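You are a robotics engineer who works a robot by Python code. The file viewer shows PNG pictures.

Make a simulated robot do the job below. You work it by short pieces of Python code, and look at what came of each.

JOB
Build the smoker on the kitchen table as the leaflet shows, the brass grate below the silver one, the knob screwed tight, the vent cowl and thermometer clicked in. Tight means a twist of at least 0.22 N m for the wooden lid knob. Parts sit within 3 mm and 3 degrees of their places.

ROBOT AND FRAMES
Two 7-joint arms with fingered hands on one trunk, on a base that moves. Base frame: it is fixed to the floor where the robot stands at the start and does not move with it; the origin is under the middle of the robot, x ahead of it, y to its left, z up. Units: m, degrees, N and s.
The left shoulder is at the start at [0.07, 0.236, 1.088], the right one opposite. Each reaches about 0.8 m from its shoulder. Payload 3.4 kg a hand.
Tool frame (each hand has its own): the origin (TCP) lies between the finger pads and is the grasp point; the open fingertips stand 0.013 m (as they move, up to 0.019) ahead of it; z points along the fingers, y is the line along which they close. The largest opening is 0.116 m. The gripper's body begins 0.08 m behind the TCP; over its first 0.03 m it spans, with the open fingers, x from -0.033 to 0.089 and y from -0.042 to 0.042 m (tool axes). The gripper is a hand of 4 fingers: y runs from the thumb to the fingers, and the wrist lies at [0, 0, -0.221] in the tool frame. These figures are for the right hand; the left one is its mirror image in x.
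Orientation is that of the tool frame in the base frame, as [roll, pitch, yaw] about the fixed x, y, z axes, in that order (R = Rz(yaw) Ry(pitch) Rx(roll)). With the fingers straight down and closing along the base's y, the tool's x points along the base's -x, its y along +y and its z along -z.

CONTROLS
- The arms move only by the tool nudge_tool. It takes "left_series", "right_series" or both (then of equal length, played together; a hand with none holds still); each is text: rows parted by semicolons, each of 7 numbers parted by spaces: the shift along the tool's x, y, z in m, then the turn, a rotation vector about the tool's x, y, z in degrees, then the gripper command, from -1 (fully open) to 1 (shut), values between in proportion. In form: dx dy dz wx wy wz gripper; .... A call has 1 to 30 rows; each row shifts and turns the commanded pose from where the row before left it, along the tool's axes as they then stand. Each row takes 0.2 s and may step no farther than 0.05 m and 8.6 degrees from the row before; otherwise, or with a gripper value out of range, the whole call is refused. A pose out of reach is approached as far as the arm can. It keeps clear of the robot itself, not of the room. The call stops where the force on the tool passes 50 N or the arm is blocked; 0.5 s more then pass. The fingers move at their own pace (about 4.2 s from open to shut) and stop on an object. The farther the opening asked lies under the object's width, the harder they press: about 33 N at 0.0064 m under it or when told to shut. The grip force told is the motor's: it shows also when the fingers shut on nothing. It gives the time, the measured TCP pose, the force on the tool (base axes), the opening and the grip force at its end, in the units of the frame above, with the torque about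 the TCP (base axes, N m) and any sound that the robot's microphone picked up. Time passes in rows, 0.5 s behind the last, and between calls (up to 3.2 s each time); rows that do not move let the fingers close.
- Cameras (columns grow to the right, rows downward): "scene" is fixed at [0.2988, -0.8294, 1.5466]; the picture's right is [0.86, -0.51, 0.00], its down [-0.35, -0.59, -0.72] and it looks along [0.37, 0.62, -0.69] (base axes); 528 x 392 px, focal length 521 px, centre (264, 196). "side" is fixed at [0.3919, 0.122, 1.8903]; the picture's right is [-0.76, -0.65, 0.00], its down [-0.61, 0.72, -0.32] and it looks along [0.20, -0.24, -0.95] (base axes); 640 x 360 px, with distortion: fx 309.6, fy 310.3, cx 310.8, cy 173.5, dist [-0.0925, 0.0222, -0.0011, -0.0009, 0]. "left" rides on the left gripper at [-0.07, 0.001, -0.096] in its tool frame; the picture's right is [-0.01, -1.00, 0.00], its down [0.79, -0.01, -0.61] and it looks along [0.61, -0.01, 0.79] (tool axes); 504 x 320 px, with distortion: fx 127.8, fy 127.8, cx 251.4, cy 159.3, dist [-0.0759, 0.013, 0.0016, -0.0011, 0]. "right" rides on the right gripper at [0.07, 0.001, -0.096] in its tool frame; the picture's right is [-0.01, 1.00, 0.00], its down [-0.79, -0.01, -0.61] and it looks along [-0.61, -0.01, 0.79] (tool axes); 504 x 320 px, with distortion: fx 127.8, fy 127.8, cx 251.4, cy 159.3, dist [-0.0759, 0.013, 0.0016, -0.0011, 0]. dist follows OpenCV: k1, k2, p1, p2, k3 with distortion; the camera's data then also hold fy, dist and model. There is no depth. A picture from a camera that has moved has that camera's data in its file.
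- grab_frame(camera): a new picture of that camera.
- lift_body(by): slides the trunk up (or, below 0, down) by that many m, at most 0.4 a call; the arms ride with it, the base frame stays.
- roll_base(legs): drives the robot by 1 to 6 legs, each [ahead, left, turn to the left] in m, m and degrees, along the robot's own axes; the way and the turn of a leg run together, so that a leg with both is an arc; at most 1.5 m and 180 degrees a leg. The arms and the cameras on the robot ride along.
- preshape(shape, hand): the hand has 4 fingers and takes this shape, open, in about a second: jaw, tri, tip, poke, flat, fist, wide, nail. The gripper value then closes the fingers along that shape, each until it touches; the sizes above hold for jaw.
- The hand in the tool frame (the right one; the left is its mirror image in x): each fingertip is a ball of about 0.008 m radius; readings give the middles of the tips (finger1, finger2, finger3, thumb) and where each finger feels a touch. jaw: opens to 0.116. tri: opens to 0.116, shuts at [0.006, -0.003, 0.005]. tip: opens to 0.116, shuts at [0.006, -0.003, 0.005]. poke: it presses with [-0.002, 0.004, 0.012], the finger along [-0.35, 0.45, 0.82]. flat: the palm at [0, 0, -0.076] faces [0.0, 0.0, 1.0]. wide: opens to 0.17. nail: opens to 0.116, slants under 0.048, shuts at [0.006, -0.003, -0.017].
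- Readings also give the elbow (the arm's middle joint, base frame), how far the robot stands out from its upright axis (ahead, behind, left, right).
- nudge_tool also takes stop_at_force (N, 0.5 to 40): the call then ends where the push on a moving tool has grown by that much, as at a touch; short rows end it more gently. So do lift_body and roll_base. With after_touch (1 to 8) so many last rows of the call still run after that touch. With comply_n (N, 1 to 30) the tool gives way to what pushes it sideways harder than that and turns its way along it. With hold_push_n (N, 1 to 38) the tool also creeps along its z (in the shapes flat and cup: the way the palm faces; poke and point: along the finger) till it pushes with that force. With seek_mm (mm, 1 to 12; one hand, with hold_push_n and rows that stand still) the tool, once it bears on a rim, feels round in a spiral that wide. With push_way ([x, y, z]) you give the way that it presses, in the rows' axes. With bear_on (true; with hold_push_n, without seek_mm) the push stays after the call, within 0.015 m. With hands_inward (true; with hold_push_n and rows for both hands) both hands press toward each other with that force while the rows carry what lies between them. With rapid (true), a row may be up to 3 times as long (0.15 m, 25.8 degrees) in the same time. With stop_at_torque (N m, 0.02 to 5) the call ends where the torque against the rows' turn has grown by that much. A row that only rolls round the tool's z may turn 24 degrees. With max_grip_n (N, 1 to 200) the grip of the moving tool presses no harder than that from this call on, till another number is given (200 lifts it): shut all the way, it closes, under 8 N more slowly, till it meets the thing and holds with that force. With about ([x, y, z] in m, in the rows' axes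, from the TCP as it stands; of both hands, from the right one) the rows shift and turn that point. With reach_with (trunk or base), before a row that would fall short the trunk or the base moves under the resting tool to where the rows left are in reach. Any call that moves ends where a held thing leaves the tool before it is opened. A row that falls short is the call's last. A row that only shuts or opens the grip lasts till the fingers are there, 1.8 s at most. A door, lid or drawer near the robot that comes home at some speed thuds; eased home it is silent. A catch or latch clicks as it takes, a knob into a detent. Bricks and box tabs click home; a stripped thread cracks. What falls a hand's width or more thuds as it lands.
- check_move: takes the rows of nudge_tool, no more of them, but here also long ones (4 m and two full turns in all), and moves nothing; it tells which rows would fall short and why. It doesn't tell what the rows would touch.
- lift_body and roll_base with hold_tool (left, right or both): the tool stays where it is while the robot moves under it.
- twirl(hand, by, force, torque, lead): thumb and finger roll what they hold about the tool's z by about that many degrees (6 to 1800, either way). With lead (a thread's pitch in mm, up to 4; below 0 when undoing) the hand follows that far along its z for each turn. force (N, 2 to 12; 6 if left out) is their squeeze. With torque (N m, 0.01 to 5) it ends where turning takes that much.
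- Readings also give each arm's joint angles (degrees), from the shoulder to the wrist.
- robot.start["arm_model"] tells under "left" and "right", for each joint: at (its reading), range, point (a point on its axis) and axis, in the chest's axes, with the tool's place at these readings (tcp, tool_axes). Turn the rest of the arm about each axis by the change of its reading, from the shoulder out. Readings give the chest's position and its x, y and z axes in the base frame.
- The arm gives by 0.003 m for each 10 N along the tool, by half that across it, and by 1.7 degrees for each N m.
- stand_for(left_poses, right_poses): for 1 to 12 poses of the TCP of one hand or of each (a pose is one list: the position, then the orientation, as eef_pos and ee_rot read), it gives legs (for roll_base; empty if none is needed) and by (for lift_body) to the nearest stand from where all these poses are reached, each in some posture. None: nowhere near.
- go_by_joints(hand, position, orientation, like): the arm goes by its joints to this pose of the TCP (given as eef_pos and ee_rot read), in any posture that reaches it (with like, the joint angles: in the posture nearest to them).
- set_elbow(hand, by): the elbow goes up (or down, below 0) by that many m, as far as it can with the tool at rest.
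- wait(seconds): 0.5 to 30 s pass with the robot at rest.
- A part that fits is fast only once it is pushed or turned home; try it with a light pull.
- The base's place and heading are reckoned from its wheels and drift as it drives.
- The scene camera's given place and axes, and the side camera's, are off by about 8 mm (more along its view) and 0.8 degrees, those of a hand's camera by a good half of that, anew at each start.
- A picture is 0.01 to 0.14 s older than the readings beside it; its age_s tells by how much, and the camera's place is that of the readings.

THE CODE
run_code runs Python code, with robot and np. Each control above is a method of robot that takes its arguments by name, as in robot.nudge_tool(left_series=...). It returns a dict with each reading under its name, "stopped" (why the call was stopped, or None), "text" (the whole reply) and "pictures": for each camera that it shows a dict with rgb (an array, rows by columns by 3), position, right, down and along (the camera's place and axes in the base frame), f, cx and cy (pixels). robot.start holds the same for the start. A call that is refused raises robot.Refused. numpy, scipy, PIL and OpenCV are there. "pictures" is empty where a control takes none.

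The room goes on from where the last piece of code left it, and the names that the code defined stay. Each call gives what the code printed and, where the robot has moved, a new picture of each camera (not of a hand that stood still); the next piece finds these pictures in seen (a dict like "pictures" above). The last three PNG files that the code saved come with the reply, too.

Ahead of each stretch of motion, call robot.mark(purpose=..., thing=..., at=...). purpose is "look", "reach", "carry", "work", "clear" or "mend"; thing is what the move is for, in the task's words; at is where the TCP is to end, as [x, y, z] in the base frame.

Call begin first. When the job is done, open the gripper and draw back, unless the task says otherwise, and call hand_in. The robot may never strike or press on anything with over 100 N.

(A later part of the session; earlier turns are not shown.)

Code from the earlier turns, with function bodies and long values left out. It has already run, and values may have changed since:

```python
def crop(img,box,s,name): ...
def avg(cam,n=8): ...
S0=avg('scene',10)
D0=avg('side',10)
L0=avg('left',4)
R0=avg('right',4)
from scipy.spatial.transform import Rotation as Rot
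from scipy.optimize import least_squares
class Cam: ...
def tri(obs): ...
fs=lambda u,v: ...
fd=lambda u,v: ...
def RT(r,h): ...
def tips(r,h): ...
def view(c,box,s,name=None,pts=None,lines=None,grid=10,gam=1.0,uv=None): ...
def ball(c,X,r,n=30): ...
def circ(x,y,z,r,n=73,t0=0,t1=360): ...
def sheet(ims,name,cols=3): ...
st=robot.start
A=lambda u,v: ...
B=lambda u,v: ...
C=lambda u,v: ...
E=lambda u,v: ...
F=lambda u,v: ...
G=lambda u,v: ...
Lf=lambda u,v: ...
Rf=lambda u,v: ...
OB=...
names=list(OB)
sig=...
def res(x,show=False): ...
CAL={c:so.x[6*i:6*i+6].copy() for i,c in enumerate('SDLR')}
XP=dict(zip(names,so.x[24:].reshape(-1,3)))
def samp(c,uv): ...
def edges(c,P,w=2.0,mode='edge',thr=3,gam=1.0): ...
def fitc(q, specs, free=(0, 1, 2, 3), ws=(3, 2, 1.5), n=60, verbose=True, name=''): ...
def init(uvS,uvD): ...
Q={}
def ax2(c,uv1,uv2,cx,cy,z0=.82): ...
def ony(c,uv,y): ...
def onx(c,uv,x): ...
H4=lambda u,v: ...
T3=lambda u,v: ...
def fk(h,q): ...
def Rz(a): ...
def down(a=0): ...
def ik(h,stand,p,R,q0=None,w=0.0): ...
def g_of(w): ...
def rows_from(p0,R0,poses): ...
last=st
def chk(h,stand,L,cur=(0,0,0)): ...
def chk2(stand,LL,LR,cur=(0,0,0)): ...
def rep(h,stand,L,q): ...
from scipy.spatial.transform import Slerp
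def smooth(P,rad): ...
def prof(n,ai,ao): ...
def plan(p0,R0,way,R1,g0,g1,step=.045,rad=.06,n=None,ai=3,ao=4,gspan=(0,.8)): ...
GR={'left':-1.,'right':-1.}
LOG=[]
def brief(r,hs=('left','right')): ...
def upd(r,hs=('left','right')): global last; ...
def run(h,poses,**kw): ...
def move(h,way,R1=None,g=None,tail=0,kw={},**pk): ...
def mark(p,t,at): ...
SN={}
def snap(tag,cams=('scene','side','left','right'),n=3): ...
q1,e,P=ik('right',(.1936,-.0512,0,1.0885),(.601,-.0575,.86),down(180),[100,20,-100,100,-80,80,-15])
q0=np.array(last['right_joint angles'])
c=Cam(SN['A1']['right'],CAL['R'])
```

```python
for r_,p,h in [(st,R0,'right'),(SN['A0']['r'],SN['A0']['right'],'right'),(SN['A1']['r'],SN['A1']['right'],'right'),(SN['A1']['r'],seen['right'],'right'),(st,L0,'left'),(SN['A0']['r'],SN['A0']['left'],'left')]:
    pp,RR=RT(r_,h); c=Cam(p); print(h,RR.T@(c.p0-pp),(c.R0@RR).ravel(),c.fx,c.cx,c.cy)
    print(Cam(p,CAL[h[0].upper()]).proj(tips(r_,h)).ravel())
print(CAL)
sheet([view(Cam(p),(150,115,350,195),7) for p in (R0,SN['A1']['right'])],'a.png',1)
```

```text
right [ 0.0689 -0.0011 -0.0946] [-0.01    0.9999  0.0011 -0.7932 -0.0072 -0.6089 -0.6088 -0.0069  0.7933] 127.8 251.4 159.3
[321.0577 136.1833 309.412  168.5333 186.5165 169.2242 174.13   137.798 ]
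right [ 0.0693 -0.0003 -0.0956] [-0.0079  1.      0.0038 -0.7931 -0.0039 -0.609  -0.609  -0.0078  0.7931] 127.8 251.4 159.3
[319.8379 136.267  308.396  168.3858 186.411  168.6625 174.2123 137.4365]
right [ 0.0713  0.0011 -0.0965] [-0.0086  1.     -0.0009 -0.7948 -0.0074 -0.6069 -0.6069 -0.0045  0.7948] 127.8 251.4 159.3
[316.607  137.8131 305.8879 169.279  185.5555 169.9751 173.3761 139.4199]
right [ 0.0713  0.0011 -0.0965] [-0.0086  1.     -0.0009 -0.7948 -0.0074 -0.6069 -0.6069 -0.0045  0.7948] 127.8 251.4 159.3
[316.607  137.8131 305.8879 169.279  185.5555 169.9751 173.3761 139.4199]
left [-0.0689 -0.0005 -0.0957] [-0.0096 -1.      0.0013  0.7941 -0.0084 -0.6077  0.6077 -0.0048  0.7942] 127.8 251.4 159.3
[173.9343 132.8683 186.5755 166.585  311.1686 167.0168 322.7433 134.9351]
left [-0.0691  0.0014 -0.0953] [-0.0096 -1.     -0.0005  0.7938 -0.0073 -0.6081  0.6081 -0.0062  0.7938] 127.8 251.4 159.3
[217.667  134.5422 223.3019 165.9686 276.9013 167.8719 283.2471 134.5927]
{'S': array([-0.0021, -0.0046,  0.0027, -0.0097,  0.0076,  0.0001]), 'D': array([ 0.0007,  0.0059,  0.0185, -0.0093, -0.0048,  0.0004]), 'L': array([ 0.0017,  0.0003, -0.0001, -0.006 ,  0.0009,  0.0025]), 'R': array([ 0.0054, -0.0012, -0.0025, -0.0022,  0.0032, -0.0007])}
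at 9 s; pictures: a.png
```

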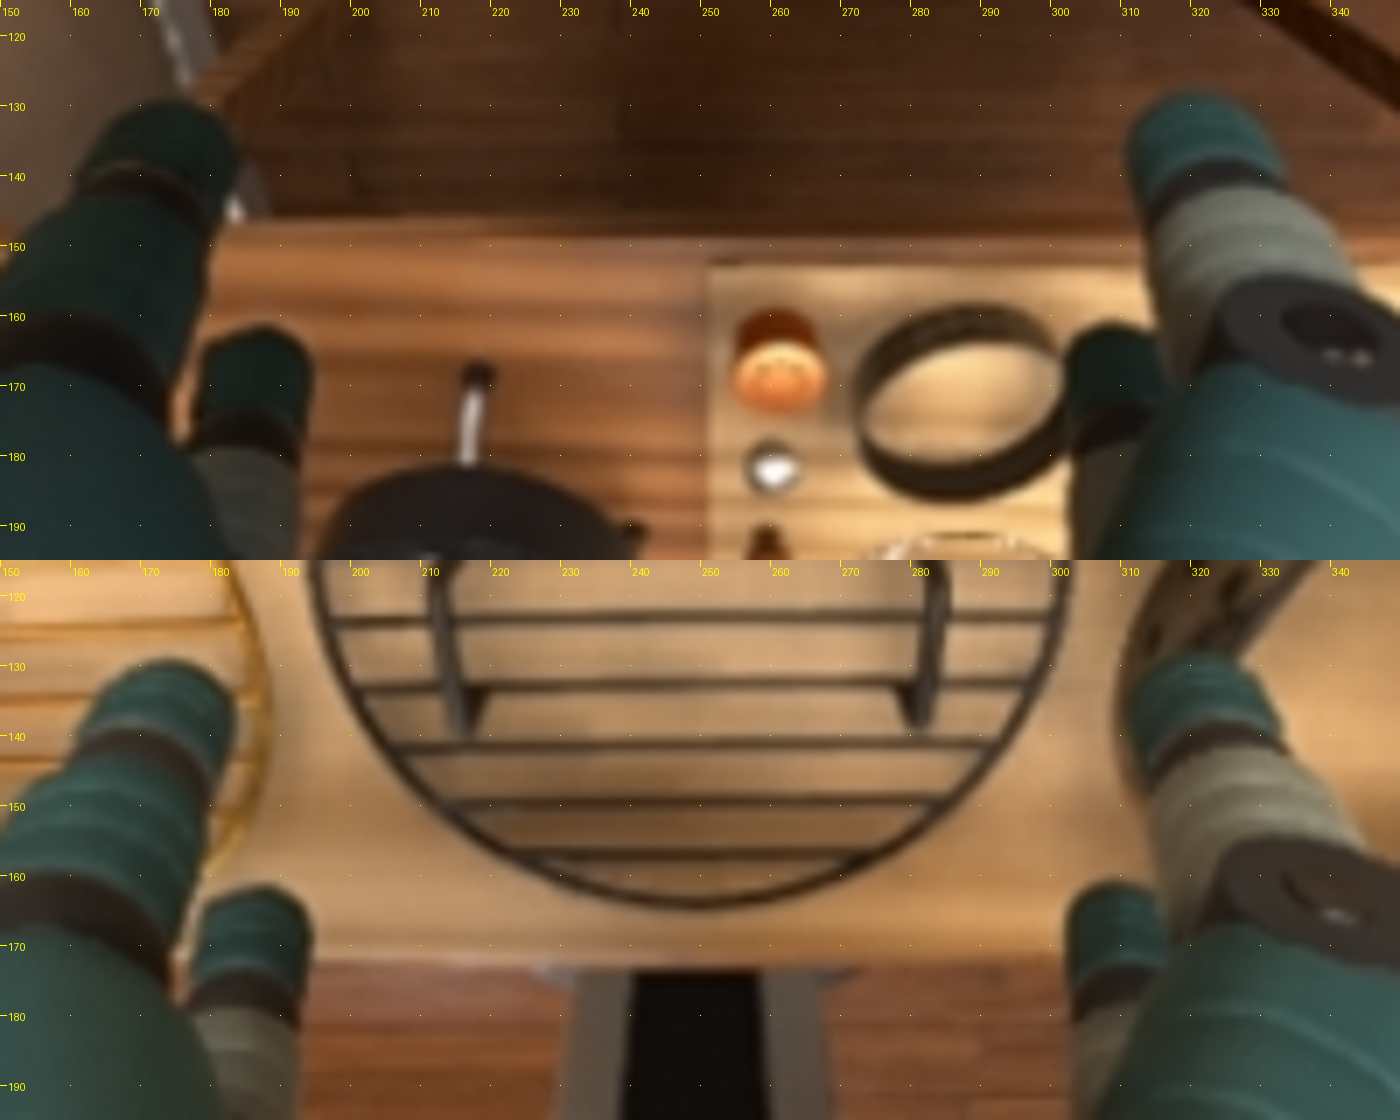

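```python
def orth(M):
    u,_,vt=np.linalg.svd(M); return u@vt
NOM={'right':(np.array([.070,.0007,-.096]),orth(np.array([[-.0088,1,.0013],[-.7937,-.0062,-.6083],[-.6082,-.0064,.7937]]))),
     'left':(np.array([-.070,.0007,-.096]),orth(np.array([[-.0088,-1,-.0003],[.7937,-.0068,-.6083],[.6082,-.0056,.7937]])))}
def meanpose(r_,pic,h):
    p1,R1=RT(r_,h)
    if pic is None: return p1,R1
    c=Cam(pic); R2=c.R0.T@NOM[h][1]; Rm=orth(R1+R2); p2=c.p0-Rm@NOM[h][0]
    return (p1+p2)/2,Rm
PAR={}; PRI={}
def par(k,v,s,mu=None):
    PAR[k]=np.array(v,float); PRI[k]=(np.zeros(len(v)) if mu is None else np.array(mu,float),np.array(s,float)*np.ones(len(v)))
par('S',CAL['S'],sig['S']); par('D',CAL['D'],sig['D']); par('right',CAL['R'],sig['R']); par('left',CAL['L'],sig['L'])
par('pp',[0,0],.5)
par('st0',[0,0,0],1e-5); par('stA',[0,0,0],[.004,.004,.006]); STC={'st0':(0,0),'stA':(.19,-.05)}
def toW(stn,p,R=None):
    d=PAR[stn]; Rr=Rz(np.degrees(d[2])); c=np.array([*STC[stn],0]); pw=Rr@(np.array(p)-c)+c+[d[0],d[1],0]
    return pw if R is None else (pw,Rr@R)
def toB(stn,p,R=None):
    d=PAR[stn]; Rr=Rz(np.degrees(d[2])).T; c=np.array([*STC[stn],0]); pb=Rr@(np.array(p)-c-[d[0],d[1],0])+c
    return pb if R is None else (pb,Rr@R)
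VW={}
def addview(tag,cam,stn=None):
    d=SN[tag]; k=tag+cam[0].upper() if cam!='side' else tag+'D'
    v=dict(cam=Cam(d[cam]),kind=cam,stn=stn); v['c0']=(v['cam'].cx,v['cam'].cy)
    if cam in('left','right'):
        v['pose']=meanpose(d['r'],d[cam],cam); par('n'+k,np.zeros(6),[.0006]*3+[.0015]*3); v['deps']=[cam,stn,'n'+k,'pp']
    else: v['deps']=['S' if cam=='scene' else 'D']
    VW[k]=v; return k
def toolW(k):
    v=VW[k]; p,R=toW(v['stn'],*v['pose']); n=PAR['n'+k]; return p+n[:3],Rot.from_rotvec(n[3:]).as_matrix()@R
def V(k):
    v=VW[k]; c=v['cam']
    if v['kind'] in('scene','side'): return c.set(PAR[v['deps'][0]])
    p,R=toolW(k); h=v['kind']; c.p0=p+R@NOM[h][0]; c.R0=NOM[h][1]@R.T; c.cx,c.cy=np.array(v['c0'])+PAR['pp']
    return c.set(PAR[h])
SN['0']=dict(r=st,scene=S0,side=D0,left=L0,right=R0)
for c in('scene','side','left','right'): addview('0',c,'st0'); addview('A0',c,'stA')
for c in('scene','side','right'): addview('A1',c,'stA')
# objects: centre xy shared, circles (z,r)
CI={}
def addc(name,obj,q,s=.01):
    if 'o'+obj not in PAR: par('o'+obj,q[:2],.02,q[:2])
    par('c'+name,q[2:],s,q[2:]); CI[name]=obj
def cq(name): return np.r_[PAR['o'+CI[name]],PAR['c'+name]]
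for n_,o_ in dict(bowl='bowl',b_outbot='bowl',cg='cg',bg='bg',sg='sg',ring='ring',ringi='ring',ringb='ring',pan='pan',pani='pan',body='body',bodyb='body',lid='lid',can='can',washer='washer',thermo='thermo',knob='knob',cowl='cowl').items(): addc(n_,o_,Q[n_])
for n_ in('b_ledge in','b_floor','b_ledge out'): addc(n_,'bowl',Q[n_])
addc('ringbi','ring',[*Q['ring'][:2],.759,.063])
EO=[]  # edge specs
def eo(k,name,t0,t1,mode='edge',n=None): EO.append(dict(k=k,name=name,t0=t0,t1=t1,mode=mode,n=n or max(10,int((t1-t0)/9)),dat=None))
for a in [('0S','bowl',-50,60),('0S','bowl',170,280),('0D','bowl',-160,20),('0S','b_outbot',140,290),('0D','b_outbot',60,170),('0S','b_ledge in',60,170),('0S','b_floor',40,200),('0S','b_ledge out',60,150),
 ('0S','cg',-80,230,'dark'),('0D','cg',0,360,'dark'),('0L','cg',100,260,'dark'),('0S','bg',0,360,'blue'),('0D','bg',0,360,'blue'),('0S','sg',0,360,'grey'),('0D','sg',0,360,'grey'),
 ('0S','ring',-20,140),('0D','ring',-140,20),('0S','ringi',180,310),('0D','ringi',50,190),('0S','ringb',180,330),('0D','ringb',50,190),('0S','ringbi',0,130),('0D','ringbi',-120,0),
 ('0S','pan',0,360),('0D','pan',0,360),('0S','pani',0,360),('0D','pani',0,360),('0S','body',-20,150),('0D','body',-50,80),('0S','bodyb',160,270),('0D','bodyb',130,260),('0S','lid',160,320),('0D','lid',110,230),
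 ('0S','can',0,360),('0D','can',-160,20),('0S','washer',-40,140),('0D','washer',0,360),('0S','thermo',0,360),('0D','thermo',0,360),('0S','knob',-40,140),('0D','knob',-140,40),('0S','cowl',-40,140),('0D','cowl',0,360),
 ('A0L','cg',0,360,'dark'),('A0L','pan',-90,150),('A0L','pani',-90,150),('A0L','lid',130,230),('A0L','body',100,170),('A0L','sg',90,260,'grey'),('A0L','washer',0,360),('A0L','ringb',10,140),('A0L','ring',240,340),
 ('A0R','ringb',150,290),('A0R','cg',-60,200,'dark'),('A0R','can',0,360),('A0R','bowl',-90,50),('A0R','b_outbot',90,230),('A0R','pan',0,360),
 ('0R','ringb',130,280),('0R','bowl',-90,50),('0L','pan',150,300),('0L','ring',220,290),
 ('A1R','cg',0,360,'dark',80),('A1R','bg',-110,140,'blue',50),('A1R','ringb',0,100),('A1R','ring',240,330),('A1R','ringbi',190,300)]: eo(*a)
PO=[] # point obs: (view, point name or fixed fn, uv, sigma)
for k in names:
    par('p'+k,XP[k],.05,XP[k])
    for c,uv in OB[k].items(): PO.append(('0'+c,'p'+k,np.array(uv),.5))
TIP={'right':np.array([[.019,.066,.005],[-.019,.066,.005],[-.019,-.066,.005],[.019,-.066,.005]])}; TIP['left']=TIP['right']*[-1,1,1]
TO=[('0S','0L',2,(69.7,102.5)),('0S','0L',3,(93.3,95.5)),('0S','0L',0,(69,57)),('0S','0R',3,(59,310.8)),('0S','0R',2,(92.5,296.2)),('0D','0R',1,(432.8,168.7)),('0D','0R',0,(443.6,177.3)),
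('0L','0L',0,(174,134.8)),('0L','0L',1,(186.3,166)),('0L','0L',3,(323,135)),('0L','0L',2,(311,166.3)),('0R','0R',3,(174,138)),('0R','0R',2,(186.2,169)),('0R','0R',0,(321,137)),('0R','0R',1,(309.5,168.5))]
def assoc(e,w):
    e['dat']=edges(V(e['k']),circ(*cq(e['name']),e['n'],e['t0'],e['t1']),w,e['mode'],thr=1.5)
def blocks():
    Bk=[]
    for e in EO:
        if e['dat'] is None: continue
        def f(e=e):
            u,nn,ok=e['dat']; return ((V(e['k']).proj(circ(*cq(e['name']),e['n'],e['t0'],e['t1']))-u)*nn).sum(1)[ok]/.5
        Bk.append((f,VW[e['k']]['deps']+['o'+CI[e['name']],'c'+e['name']],True))
    for k,pn,uv,s in PO: Bk.append((lambda k=k,pn=pn,uv=uv,s=s:(V(k).proj(PAR[pn])-uv)/s,VW[k]['deps']+[pn],True))
    for k,kh,i,uv in TO:
        def f(k=k,kh=kh,i=i,uv=uv):
            p,R=toolW(kh); return (V(k).proj(p+R@TIP[VW[kh]['kind']][i])-uv)/.9
        Bk.append((f,list(set(VW[k]['deps']+VW[kh]['deps'])),False))
    Bk.append((lambda:np.array([PAR['pb_nr'][2]-PAR['pb_fr'][2],PAR['pb_nr'][2]-PAR['pb_nl'][2],PAR['pb_nr'][2]-PAR['cringb'][0],PAR['pb_nr'][2]-PAR['cringbi'][0],PAR['cring'][0]-PAR['cringi'][0]]+[PAR['c'+g][0]-.002-PAR['pb_nr'][2] for g in('cg','bg','sg')])/.0003,['pb_nr','pb_fr','pb_nl','cringb','cringbi','cring','cringi','ccg','cbg','csg'],False))
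    return Bk+XB
XB=[]
def solve(free=None,it=4):
    free=list(PAR) if free is None else list(free); idx={}; n=0
    for k in free: idx[k]=np.arange(n,n+len(PAR[k])); n+=len(PAR[k])
    Bk=[b for b in blocks() if any(d in idx for d in b[1])]
    for _ in range(it):
        Hh=np.zeros((n,n)); g=np.zeros(n)
        for k in free:
            mu,s=PRI[k]; Hh[idx[k],idx[k]]+=1/s**2; g[idx[k]]+=(PAR[k]-mu)/s**2
        for f,deps,rob in Bk:
            r0=f()
            if len(r0)==0: continue
            J=[];I=[]
            for d in deps:
                if d not in idx: continue
                for j in range(len(PAR[d])):
                    PAR[d][j]+=1e-6; J.append((f()-r0)/1e-6); PAR[d][j]-=1e-6; I.append(idx[d][j])
            J=np.array(J).T; w=1/(1+r0**2) if rob else np.ones(len(r0))
            Hh[np.ix_(I,I)]+=J.T@(J*w[:,None]); g[I]+=J.T@(w*r0)
        dx=-np.linalg.solve(Hh,g)
        for k in free: PAR[k]+=dx[idx[k]]
    sd=np.sqrt(np.diag(np.linalg.inv(Hh))); return {k:sd[idx[k]] for k in free}
import time; t=time.time()
for w in (4,2,1.2):
    for e in EO: assoc(e,w if e['k'].startswith('A') else 1.2)
    SD=solve(it=3)
print(time.time()-t)
for k in PAR:
    if not k.startswith('p') or k in('pp','pb_nr'): print(k,np.round(PAR[k]*1000,1),np.round(SD[k]*1000,1))
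print(toolW('A1R'))
def show(k,box,s,name=None,cs=None,extra=[],**kw):
    uv=[e['dat'][0][e['dat'][2]] for e in EO if e['k']==k and e['dat'] is not None]
    cs=cs if cs is not None else set(e['name'] for e in EO if e['k']==k)
    return view(V(k),box,s,name,lines=[circ(*cq(n)) for n in cs]+extra,uv=np.concatenate(uv) if uv else None,**{'grid':0,**kw})
show('A1R',(60,0,444,240),4,'a.png')
```

```text
0.8986754417419434
S [-1.  -3.   3.7 -8.5  6.2 -1.9] [1.5 1.3 1.6 1.2 1.5 1.6]
D [ -0.2   4.2  18.8 -10.8  -4.   -2.7] [2.5 2.3 1.6 2.  2.2 1.9]
right [ 3.4 -0.6 -0.3  1.1  3.5 -2. ] [0.5 0.5 0.6 2.3 1.5 1.7]
left [ 1.8  0.7  0.4 -6.5  3.1 -0.7] [0.6 0.5 0.6 2.3 1.8 1.8]
pp [-92.8 199.8] [188.5 277.5]
st0 [ 0. -0. -0.] [0. 0. 0.]
stA [-1.1  0.1  0. ] [0.8 1.  1.7]
n0L [ 0.   0.1 -0.2  0.5  0.6  0.2] [0.5 0.5 0.5 1.3 1.4 1.3]
nA0L [ 0.4  0.1  0.2 -0.2 -0.3  0.2] [0.5 0.5 0.5 1.3 1.4 1.3]
n0R [ 0.  -0.1  0.1 -0.  -0.7 -0.5] [0.5 0.5 0.5 1.2 1.3 1.3]
nA0R [-0.1  0.1  0.1  0.2  0.1 -0.1] [0.6 0.5 0.5 1.1 1.4 1.2]
nA1R [-0.3 -0.3 -0.1  0.1 -0.7  0.8] [0.5 0.5 0.5 1.2 1.4 1.2]
obowl [ 684.1 -510.8] [1.1 1. ]
cbowl [873.4  99.3] [0.9 0.3]
cb_outbot [824.3  99.4] [1.4 0.5]
ocg [601. -57.] [0.8 0.9]
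ccg [760.5  77.8] [0.8 0.2]
obg [600.5 120.1] [1.  1.1]
cbg [760.2  82.6] [0.8 0.2]
osg [ 820.4 -191.2] [1.1 1.1]
csg [760.5  91.3] [0.8 0.2]
oring [ 591.2 -218.6] [0.8 0.8]
cring [793.9  66.4] [0.9 0.4]
cringi [793.9  63.6] [0.9 0.4]
cringb [758.4  66.2] [0.8 0.2]
opan [604.7 299.2] [1.2 1.3]
cpan [796.9  85.2] [0.9 0.2]
cpani [797.3  69.7] [1.  0.2]
obody [819.9 261.9] [1.4 1.5]
cbody [901.2  98.6] [1.2 0.6]
cbodyb [763.6  98.7] [1.3 0.7]
olid [819.7  20.8] [1.2 1.3]
clid [764.9  98.3] [1.2 0.6]
ocan [ 551.3 -331.4] [0.8 0.9]
ccan [794.4  25.2] [1.  0.1]
owasher [ 801. -331.] [1.1 1.1]
cwasher [769.6  21.6] [0.9 0.1]
othermo [ 880.4 -330.9] [1.3 1.2]
cthermo [809.9  16.8] [1.  0.2]
oknob [ 725.4 -331.6] [1.1 1.1]
cknob [792.9  17.2] [1.4 0.5]
ocowl [ 646.4 -331.4] [0.9 0.9]
ccowl [778.6  16.8] [1.  0.3]
cb_ledge in [825.4  72.5] [1.2 0.4]
cb_floor [793.5  50.5] [1.2 0.3]
cb_ledge out [825.4  82.1] [1.4 0.5]
cringbi [758.4  64.2] [0.9 0.4]
pb_nr [ 502.6 -371.3  758.4] [1.  1.1 0.8]
(array([ 0.5999, -0.0571,  0.8448]), array([[ 1.    ,  0.0026,  0.0016],
       [ 0.0026, -1.    , -0.001 ],
       [ 0.0016,  0.001 , -1.    ]]))
at 9 s; pictures: a.png
```

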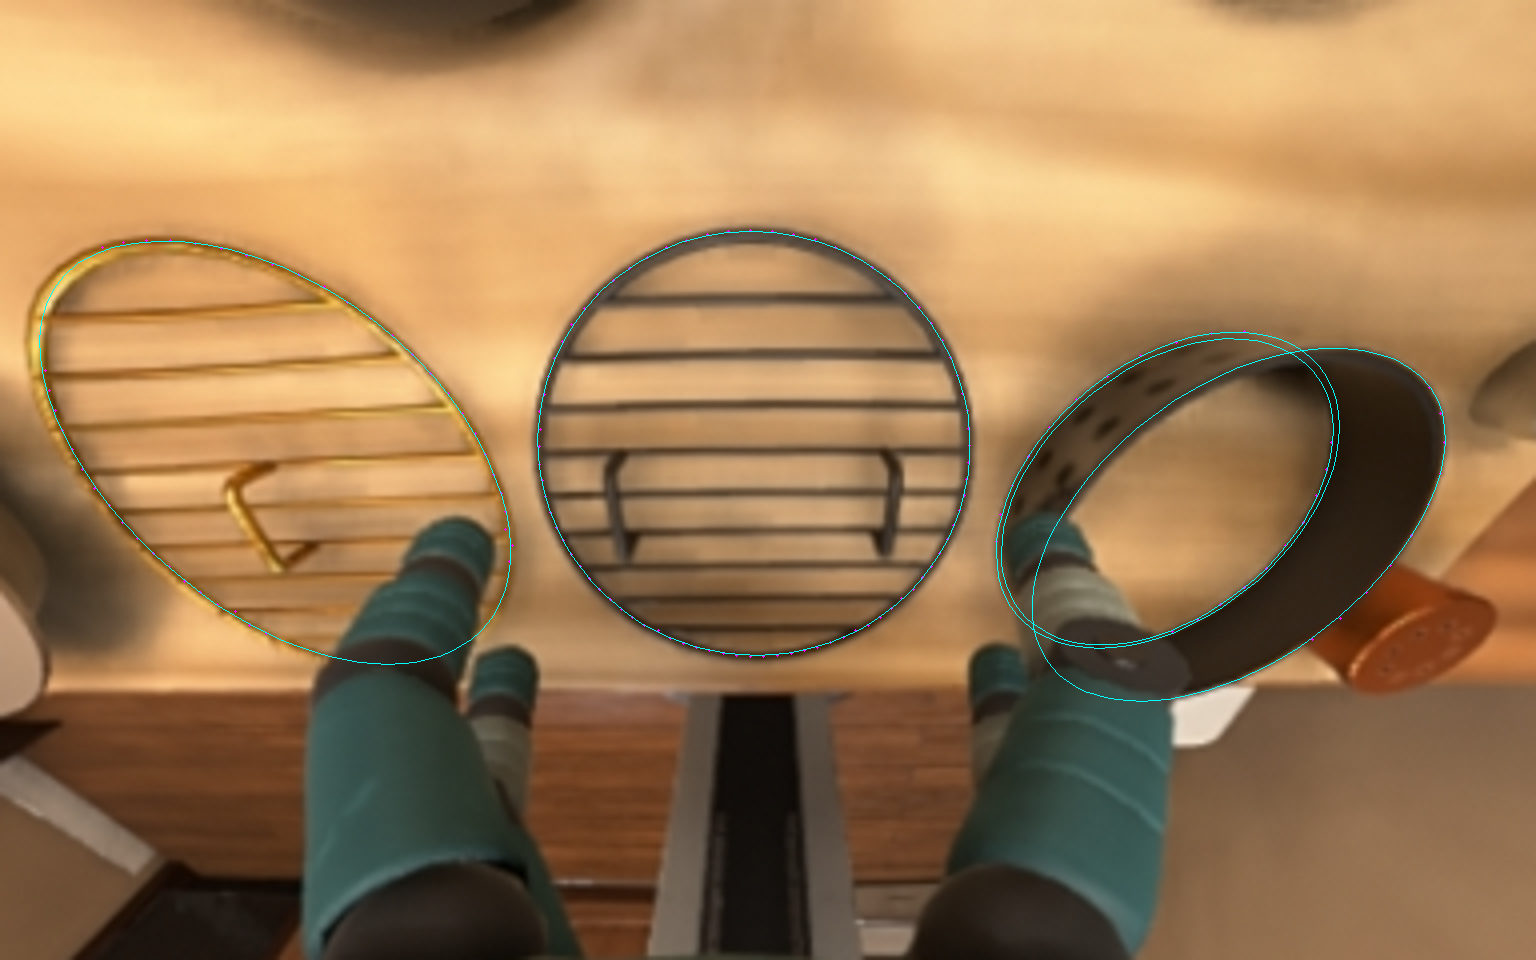

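```python
c=V('A1R'); U=lambda u,v:(60+u/4,v/4)
print([c.onz(U(*u),.782) for u in [(612,468),(623,556),(893,464),(884,551)]])
print([c.onz(U(*u),.7605) for u in [(550,453),(960,451)]])
STN='stA'
CUR={'right':toolW('A1R'),'left':toolW('A0L')}
def refresh(h,r):
    pic=r['pictures'].get(h) or robot.grab_frame(camera=h)['pictures'][h]
    CUR[h]=toW(STN,*meanpose(last,pic,h))
    print('  W',h,CUR[h][0],np.round(Rot.from_matrix(CUR[h][1]).as_euler('xyz',degrees=True),2))
def run(h,poses,**kw):
    r=robot.nudge_tool(**{h+'_series':rows_from(*CUR[h],poses)},**kw); GR[h]=poses[-1][2]; upd(r,(h,)); refresh(h,r); return r
def move(h,way,R1=None,g=None,tail=[],kw={},**pk):
    p0,R0_=CUR[h]; ps=plan(p0,R0_,way,R0_ if R1 is None else R1,GR[h],GR[h] if g is None else g,**pk)
    return run(h,ps+[(ps[-1][0],ps[-1][1],gg) for gg in tail],**kw)
def mark(p,t,at): robot.mark(purpose=p,thing=t,at=[float(round(v,4)) for v in toB(STN,at)])
tg=np.r_[PAR['ocg'],.784]
mark('reach','charcoal grate',tg)
r=move('right',[tg],down(180),g=g_of(.110),step=.02,tail=[g_of(.085)]*2,kw=dict(max_grip_n=14))
print(r['text'])
```

```text
[array([ 0.617 , -0.0127,  0.782 ]), array([ 0.5857, -0.0111,  0.782 ]), array([ 0.618 , -0.1011,  0.782 ]), array([ 0.5873, -0.1022,  0.782 ])]
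[array([0.6157, 0.0151, 0.7605]), array([ 0.6159, -0.1298,  0.7605])]
t 11.9 stopped: stopped in row 7 (right hand): the held thing left the tool; the commanded pose is now the measured one
  right {'eef_pos': [0.6025, -0.0559, 0.7853], 'ee_rot': [180.0, 0.0, 0.1], 'ft_force': [0.7, 0.8, -0.2], 'mean force': [-0.36, -0.23, -0.1], 'ft_torque': [0.0, 0.02, 0.01], 'grip_width': 0.0837, 'finger_force': 0.1, 'shape': 'jaw', 'fingertips': [[0.0183, 0.0483, 0.0052], [-0.0191, 0.0497, 0.0046], [-0.0189, -0.0478, 0.0052], [0.019, -0.0503, 0.0051]], 'joint angles': [93.1, 17.5, -107.2, 100.0, -90.1, 73.6, -7.9], 'elbow': [0.532, -0.3432, 1.0979]}
   {"right joints allow a turn about the tool's z of": [180.0, -160.0], 'robot x, y, heading': [0.1923, -0.0503, 0.0], 'chest position': [0.1951, -0.0493, 1.0881], 'stopped in row 7 (right hand)': 'the held thing left the tool; the commanded pose is now the measured one'}
  W right [ 0.6017 -0.0568  0.7852] [179.91  -0.05   0.06]
clock: 11.9
left_eef_pos: [0.6597, 0.171, 1.0807]
left_ee_rot: [-180.0, -0.1, -179.9]
left_ft_force: [-0.1, -0.1, -0.3]
left_mean force: [0.28, 0.27, -0.29]
left_ft_torque: [0.0, 0.01, -0.01]
left_grip_width: 0.0406
left_finger_force: 0.0
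left_shape: jaw
left_fingertips: [[-0.0184, 0.0283, 0.0044], [0.0185, 0.0282, 0.0056], [0.0196, -0.0279, 0.0042], [-0.019, -0.0284, 0.0039]]
left_joint angles: [121.6, 45.2, -94.1, 89.5, -67.4, 108.3, -42.9]
left_elbow: [0.4426, 0.3599, 1.1977]
right_eef_pos: [0.6025, -0.0559, 0.7853]
right_ee_rot: [180.0, 0.0, 0.1]
right_ft_force: [0.7, 0.8, -0.2]
right_mean force: [-0.36, -0.23, -0.1]
right_ft_torque: [0.0, 0.02, 0.01]
right_grip_width: 0.0837
right_finger_force: 0.1
right_shape: jaw
right_fingertips: [[0.0183, 0.0483, 0.0052], [-0.0191, 0.0497, 0.0046], [-0.0189, -0.0478, 0.0052], [0.019, -0.0503, 0.0051]]
right_joint angles: [93.1, 17.5, -107.2, 100.0, -90.1, 73.6, -7.9]
right_elbow: [0.532, -0.3432, 1.0979]
right joints allow a turn about the tool's z of: [180.0, -160.0]
trunk travel left (down, up): [-0.595, 0.345]
robot x, y, heading: [0.1923, -0.0503, 0.0]
stands out: [0.565, 0.263, 0.478, 0.353]
chest position: [0.1951, -0.0493, 1.0881]
chest axes: [[1.0, 0.0015, -0.003], [-0.0015, 1.0, -0.0008], [0.003, 0.0008, 1.0]]
stopped in row 7 (right hand): the held thing left the tool; the commanded pose is now the measured one
at 12 s; pictures: scene, right, side
```

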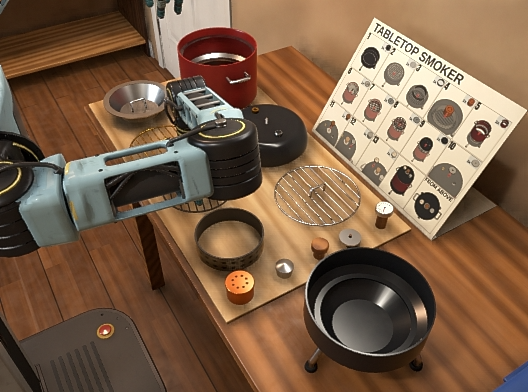

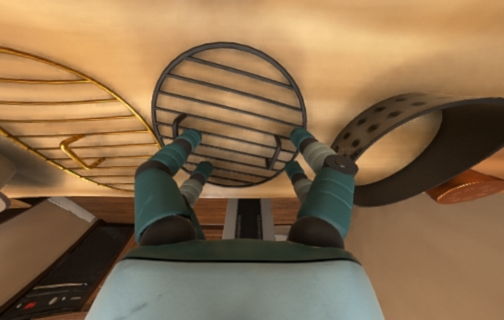

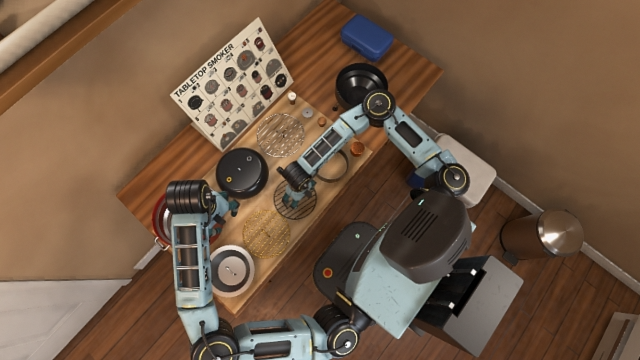

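```python
snap('A2',('scene','side','right'))
for c in('scene','side','right'): addview('A2',c,'stA')
eo('A2R','ringb',0,100); eo('A2R','ring',230,300); eo('A2R','ringbi',200,300)
for w in(3,1.5):
    for e in EO[-3:]: assoc(e,w)
    solve(['nA2R'])
c=V('A2R'); print(toolW('A2R'))
p=c.onz(np.array([(228,44),(154,110),(304,110),(228,186)],float),.7605)
q=least_squares(lambda x:np.linalg.norm(p[:,:2]-x,axis=1)-.078,[.6,-.04]).x
qc=fitc([*q,.7605,.0778],[(c,0,360,'dark')],name='cg'); qc=fitc([*q,.7605,.0778],[(c,0,360,'dark')],free=[0,1],name='cg')
qb=fitc([.6,.125,.7605,.0835],[(c,-120,40,'blue'),(V('A2D'),0,360,'blue')],free=[0,1],ws=(5,3,2),name='bg')
show('A2R',(0,0,400,240),4,'a.png',extra=[circ(*qc),circ(*qb)],gam=.8)
view(V('A2D'),(230,160,350,270),8,'b.png',lines=[circ(*qc),circ(*qb)])
```

```text
(array([ 0.6017, -0.0571,  0.7852]), array([[ 1.    ,  0.001 ,  0.0011],
       [ 0.001 , -1.    , -0.0019],
       [ 0.0011,  0.0019, -1.    ]]))
cg [ 0.6695 -0.06    0.8759  0.0034] n 50 mad 0.22
cg [ 0.6097 -0.0386  0.7605  0.0778] n 50 mad 0.19
bg [0.6011 0.1249 0.7605 0.0835] n 91 mad 0.33
at 12 s; pictures: a.png, b.png
```

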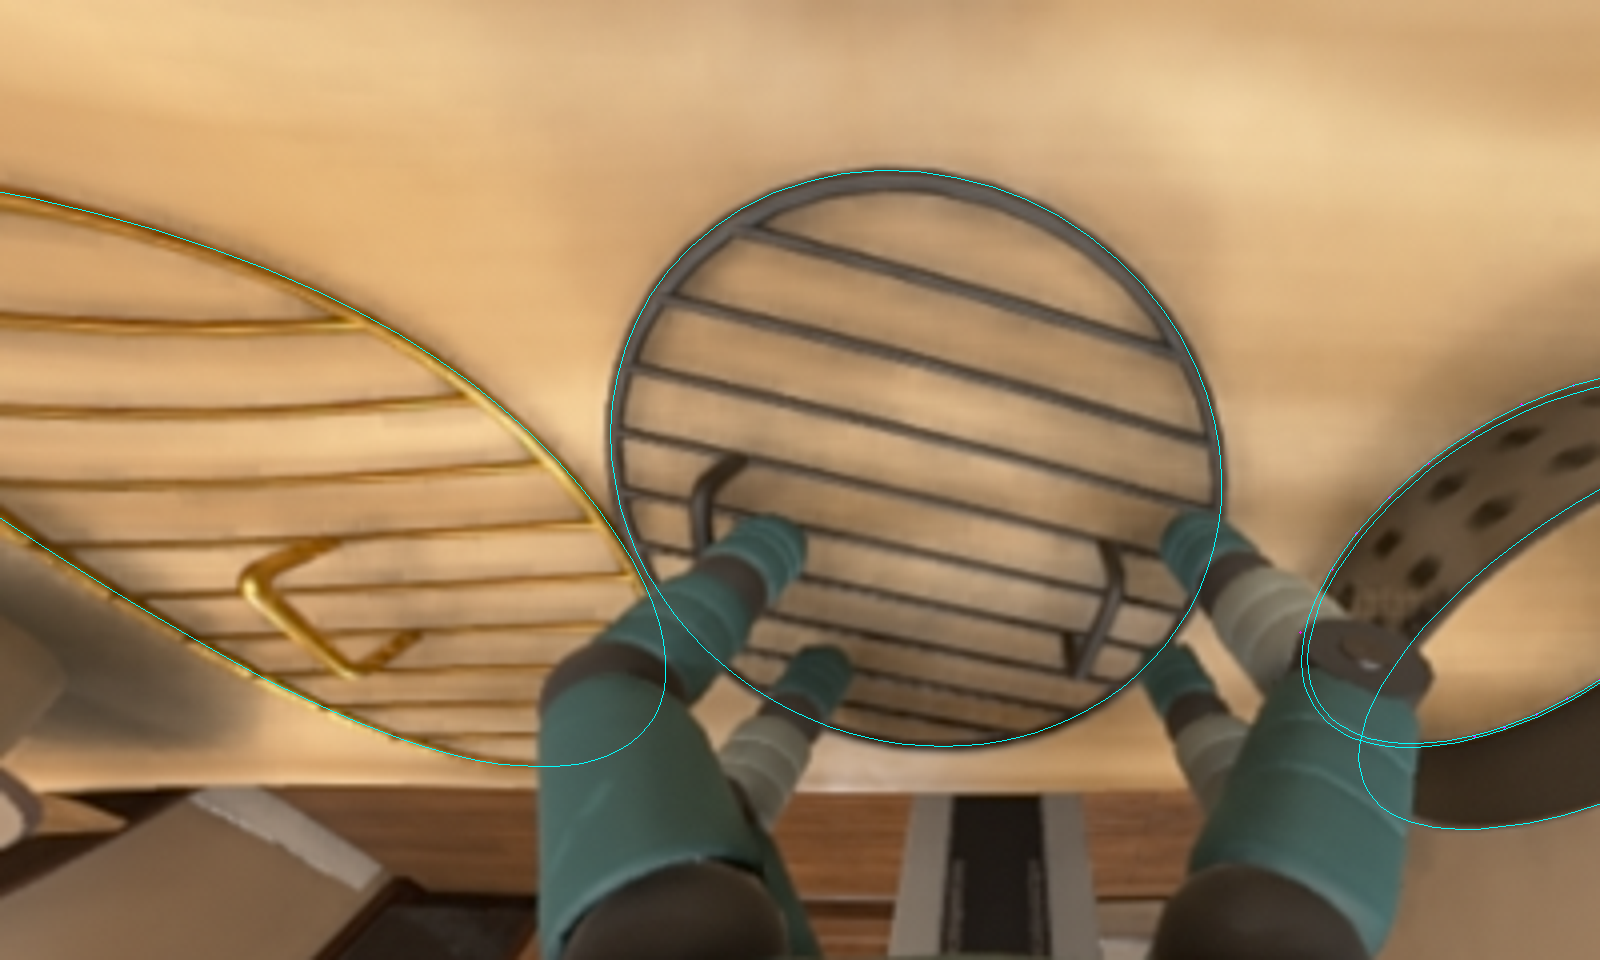

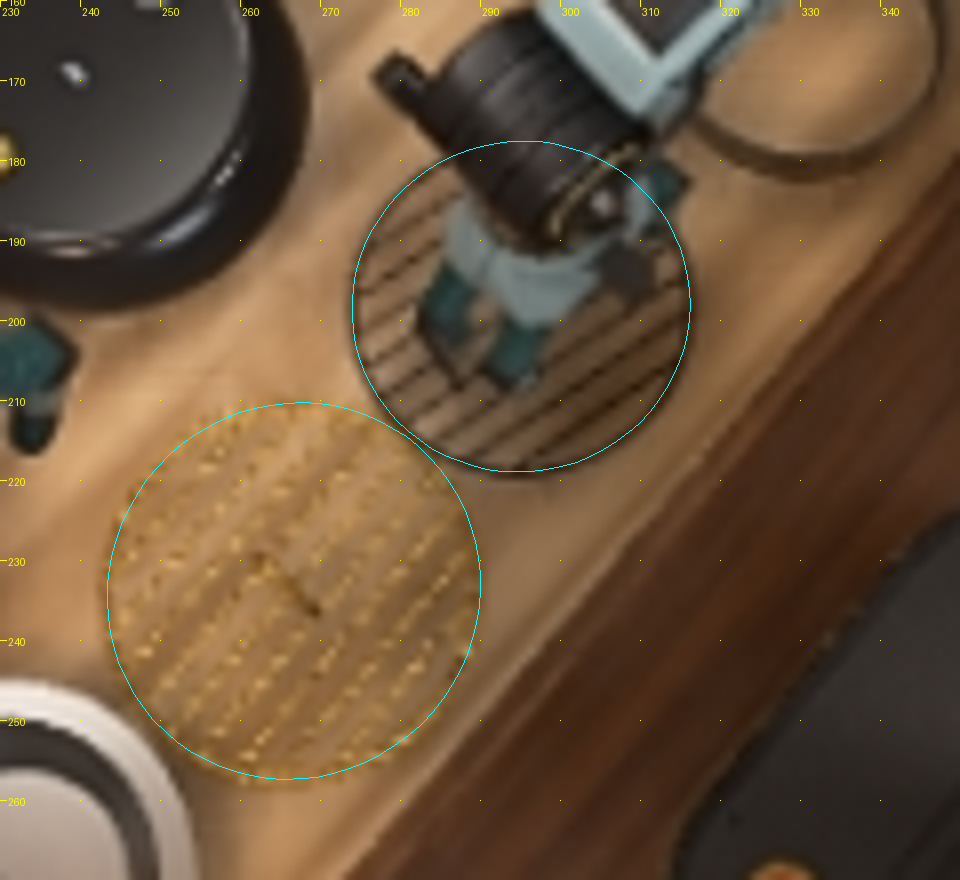

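```python
c=V('A2R'); U=lambda u,v:(u/4,v/4)
ys=[]
for a,b in [((742,229),(1168,350)),((670,297),(1205,438)),((637,367),(1208,509)),((622,432),(1150,553))]:
    a,b=c.onz(U(*a),.7605),c.onz(U(*b),.7605); d=a-b; ys.append(np.degrees(np.arctan2(-d[0],d[1]))); print((a+b)/2,ys[-1])
pp=c.onz(np.array([U(885,179),U(615,440),U(1217,480),U(935,748),U(1130,290),U(690,265),U(1130,680)]),.7605)
o=least_squares(lambda x:np.linalg.norm(pp[:,:2]-x[:2],axis=1)-x[2],[.6,-.04,.078]); print(o.x,o.fun)
f1,f2,f3=[c.onz(U(*u),.7605) for u in[(737,461),(1106,543),(1068,640)]]; print(f1,f2,f3)
for f,u in((f1,(699,497)),(f2,(1117,578)),(f3,(1077,673))):
    o2=least_squares(lambda z:c.proj([f[0],f[1],z[0]])-U(*u),[.78]); print(o2.x,o2.fun)
cg=o.x[:2]; yaw=np.mean(ys)
mark('mend','charcoal grate',[*cg,.825])
p0=CUR['right'][0]
r=move('right',[p0+[0,0,.028],[*cg,.825]],down(180+yaw),step=.015,rad=.012)
r=upd(robot.preshape(shape='tip',hand='right'),('right',)); GR['right']=-1
snap('A3',('right',)); addview('A3','right','stA')
view(V('A3R'),(60,0,444,320),3.5,'a.png',grid=0)
```

```text
[ 0.6683 -0.0533  0.7605] -14.683098953174914
[ 0.6537 -0.0501  0.7605] -14.618174893257876
[ 0.6385 -0.0463  0.7605] -14.774033718381933
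[ 0.6253 -0.0351  0.7605] -14.646931825184268
[ 0.6083 -0.0383  0.0772] [ 0.0007 -0.0001  0.0002  0.0002 -0.0004 -0.0004 -0.0002]
[0.6342 0.0033 0.7605] [ 0.6114 -0.0873  0.7605] [ 0.5794 -0.0795  0.7605]
[0.7809] [-0.7483 -0.9437]
[0.7782] [ 0.3059 -0.1076]
[0.7756] [-0.8816  0.1431]
t 13.7 stopped: None
  right {'eef_pos': [0.6088, -0.0384, 0.8257], 'ee_rot': [-179.8, -0.1, -14.6], 'ft_force': [0.4, 0.6, -0.2], 'ft_torque': [0.0, -0.01, -0.01], 'grip_width': 0.0854, 'finger_force': 0.0, 'shape': 'jaw', 'fingertips': [[0.0189, 0.0509, 0.0047], [-0.0186, 0.0516, 0.0054], [-0.0194, -0.0504, 0.0048], [0.0196, -0.0509, 0.0056]], 'joint angles': [96.2, 15.1, -103.2, 97.6, -85.7, 77.5, 6.1], 'elbow': [0.532, -0.3286, 1.1096]}
   {"right joints allow a turn about the tool's z of": [170.0, -170.0], 'robot x, y, heading': [0.1923, -0.0503, 0.0], 'chest position': [0.1951, -0.0493, 1.0881]}
  W right [ 0.6073 -0.0388  0.8259] [-179.87   -0.11  -14.62]
t 14.6 stopped: None
  right {'eef_pos': [0.609, -0.0384, 0.8253], 'ee_rot': [-179.8, -0.1, -14.6], 'ft_force': [0.3, -0.1, 0.3], 'ft_torque': [0.02, -0.01, 0.01], 'grip_width': 0.1147, 'finger_force': 0.1, 'shape': 'tip', 'fingertips': [[0.0192, 0.0649, 0.0045], [-0.0182, 0.0649, 0.0043], [-0.0185, -0.0662, 0.0059], [0.0194, -0.0659, 0.0041]], 'joint angles': [96.1, 15.0, -103.3, 97.5, -85.7, 77.6, 6.0], 'elbow': [0.533, -0.3292, 1.1119]}
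   {'robot x, y, heading': [0.1923, -0.0503, 0.0], 'chest position': [0.1951, -0.0492, 1.0881]}
at 15 s; pictures: scene, right, side, a.png
```

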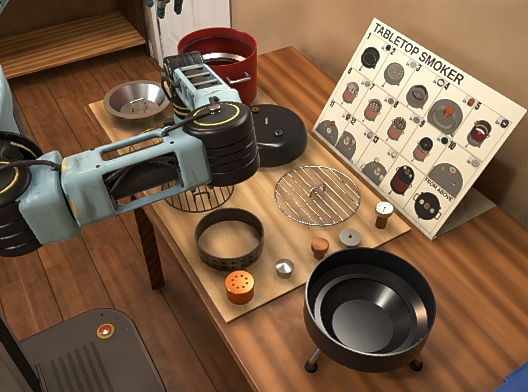

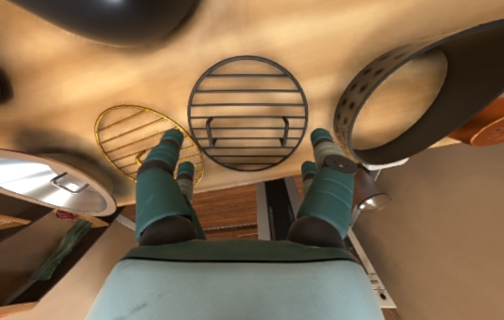

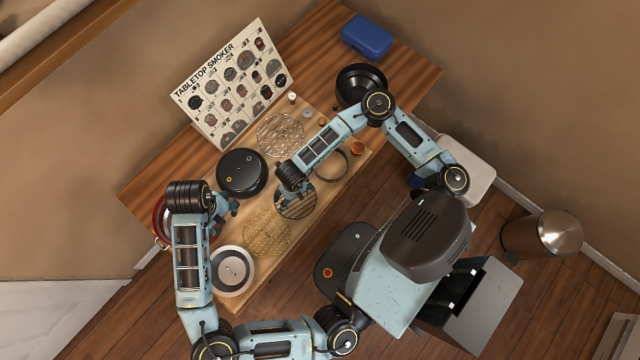

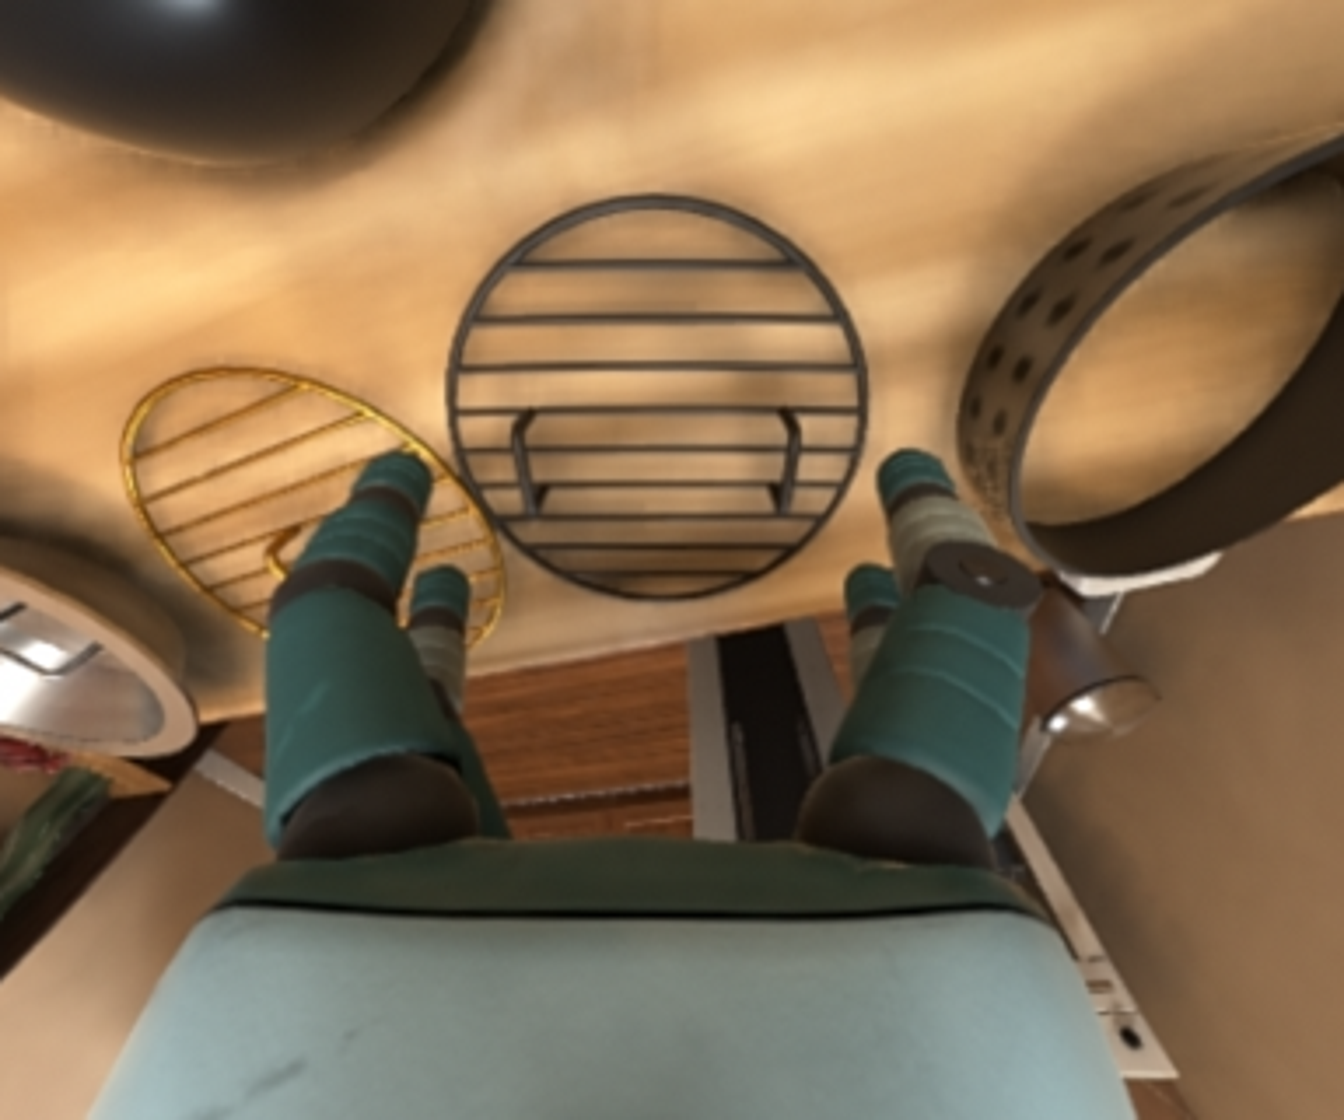

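```python
def ridge_fit(q,specs,free=(0,1),hw=.002,n=60,name=''):
    # wire ring: fit the mean of its inner and outer edges
    q=np.array(q,float); free=list(free)
    for w in (2,1.2,1):
        D=[]
        for c,t0,t1 in specs:
            a=edges(c,circ(q[0],q[1],q[2],q[3]-hw,n,t0,t1),w); b=edges(c,circ(q[0],q[1],q[2],q[3]+hw,n,t0,t1),w)
            D.append(((a[0]+b[0])/2,a[1],a[2]&b[2]&(np.linalg.norm(a[0]-b[0],axis=1)>1)))
        def f(x):
            qq=q.copy(); qq[free]=x
            return np.concatenate([((c.proj(circ(*qq,n,t0,t1))-e)*nn).sum(1)[ok] for (c,t0,t1),(e,nn,ok) in zip(specs,D)])
        o=least_squares(f,q[free],loss='cauchy',f_scale=0.3,x_scale=.001); q[free]=o.x
    print(name,q,len(o.fun),np.median(abs(o.fun))); return q
eo('A3R','ringb',0,100); eo('A3R','ring',20,140)
for w in(3,1.5):
    for e in EO[-2:]: assoc(e,w)
    solve(['nA3R'])
CUR['right']=toolW('A3R'); print(CUR['right'][0])
q=ridge_fit([*cg,.7605,.0775],[(V('A3R'),0,360)],free=(0,1,3)); cg=q[:2]
ridge_fit([*cg,.7605,.0775],[(V('A2R'),0,360)],free=(0,1,3)); ridge_fit([.601,-.057,.7605,.0775],[(V('A1R'),0,360)],free=(0,1,3))
Rg=down(180+yaw)
tg=np.r_[cg,.7775]-Rg@[.016,0,0]
mark('mend','charcoal grate',tg)
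r=move('right',[tg+[0,0,.012]],Rg,g=g_of(.104),step=.015,ao=2)
ft=np.array(r['right_fingertips']); print(ft)
```

```text
[ 0.6077 -0.0391  0.8255]
 [ 0.6086 -0.0385  0.7605  0.0774] 43 0.09182746427443952
 [ 0.6088 -0.0386  0.7605  0.0773] 36 0.09809737588523733
 [ 0.6001 -0.057   0.7605  0.0776] 50 0.047490433677571456
t 16.2 stopped: None
  right {'eef_pos': [0.5937, -0.0342, 0.789], 'ee_rot': [-179.9, -0.1, -14.6], 'ft_force': [0.2, 0.5, 0.5], 'ft_torque': [0.0, 0.0, -0.01], 'grip_width': 0.1046, 'finger_force': 0.1, 'shape': 'tip', 'fingertips': [[0.0194, 0.0572, 0.0062], [-0.0194, 0.0563, 0.0061], [-0.0197, -0.0582, 0.0059], [0.0186, -0.0588, 0.0051]], 'joint angles': [92.8, 13.7, -106.2, 98.6, -89.7, 74.2, 9.1], 'elbow': [0.5325, -0.3239, 1.0945]}
   {"right joints allow a turn about the tool's z of": [160.0, -180.0], 'robot x, y, heading': [0.1923, -0.0503, 0.0], 'chest position': [0.195, -0.0492, 1.0881]}
  W right [ 0.5931 -0.0353  0.7895] [180.    -0.12 -14.59]
[[ 0.0194  0.0572  0.0062]
 [-0.0194  0.0563  0.0061]
 [-0.0197 -0.0582  0.0059]
 [ 0.0186 -0.0588  0.0051]]
at 16 s; pictures: scene, right, side
```

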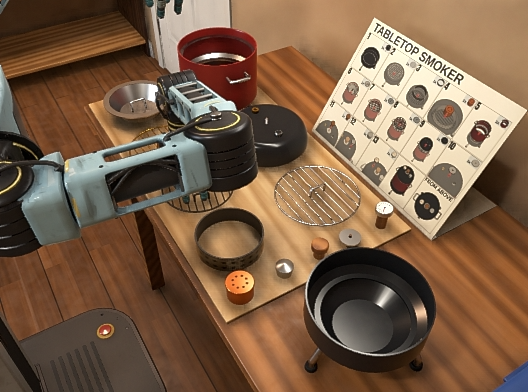

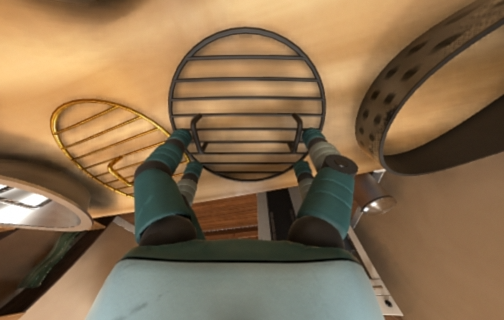

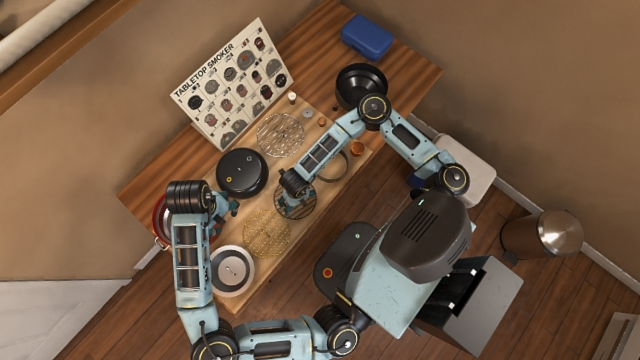

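```python
tg=np.r_[cg,.7785]-Rg@[.019,0,0]
mark('mend','charcoal grate',tg)
r=move('right',[tg],Rg,n=3,tail=[g_of(.082)]*3,kw=dict(max_grip_n=7))
snap('A4',('right',)); addview('A4','right','stA')
view(V('A4R'),(120,0,380,240),5,'a.png',grid=0)
ridge_fit([*cg,.7605,.0775],[(V('A4R'),0,360)],free=(0,1,3))
```

```text
t 19.4 stopped: None
  right {'eef_pos': [0.5916, -0.0338, 0.778], 'ee_rot': [-179.8, 0.0, -14.6], 'ft_force': [0.1, 1.0, -0.6], 'mean force': [-0.04, -0.04, 0.25], 'ft_torque': [0.02, -0.01, -0.02], 'grip_width': 0.0827, 'finger_force': 7.2, 'shape': 'tip', 'fingertips': [[0.0184, 0.0546, 0.0038], [-0.0187, 0.0407, 0.0058], [-0.0186, -0.0416, 0.0056], [0.0193, -0.0518, 0.0048]], 'touch': [[0.0184, 0.0503, -0.0038], None, None, [0.0189, -0.0478, -0.0025]], 'joint angles': [91.7, 13.2, -107.0, 98.2, -90.8, 73.2, 9.6], 'elbow': [0.5328, -0.3227, 1.0889]}
   {"right joints allow a turn about the tool's z of": [160.0, -180.0], 'robot x, y, heading': [0.1923, -0.0502, 0.0], 'chest position': [0.1951, -0.0492, 1.0881]}
  W right [ 0.5904 -0.0336  0.778 ] [-179.92   -0.01  -14.57]
 [ 0.608  -0.0395  0.7605  0.0775] 39 0.1279901009001153
at 19 s; pictures: scene, right, side, a.png
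```

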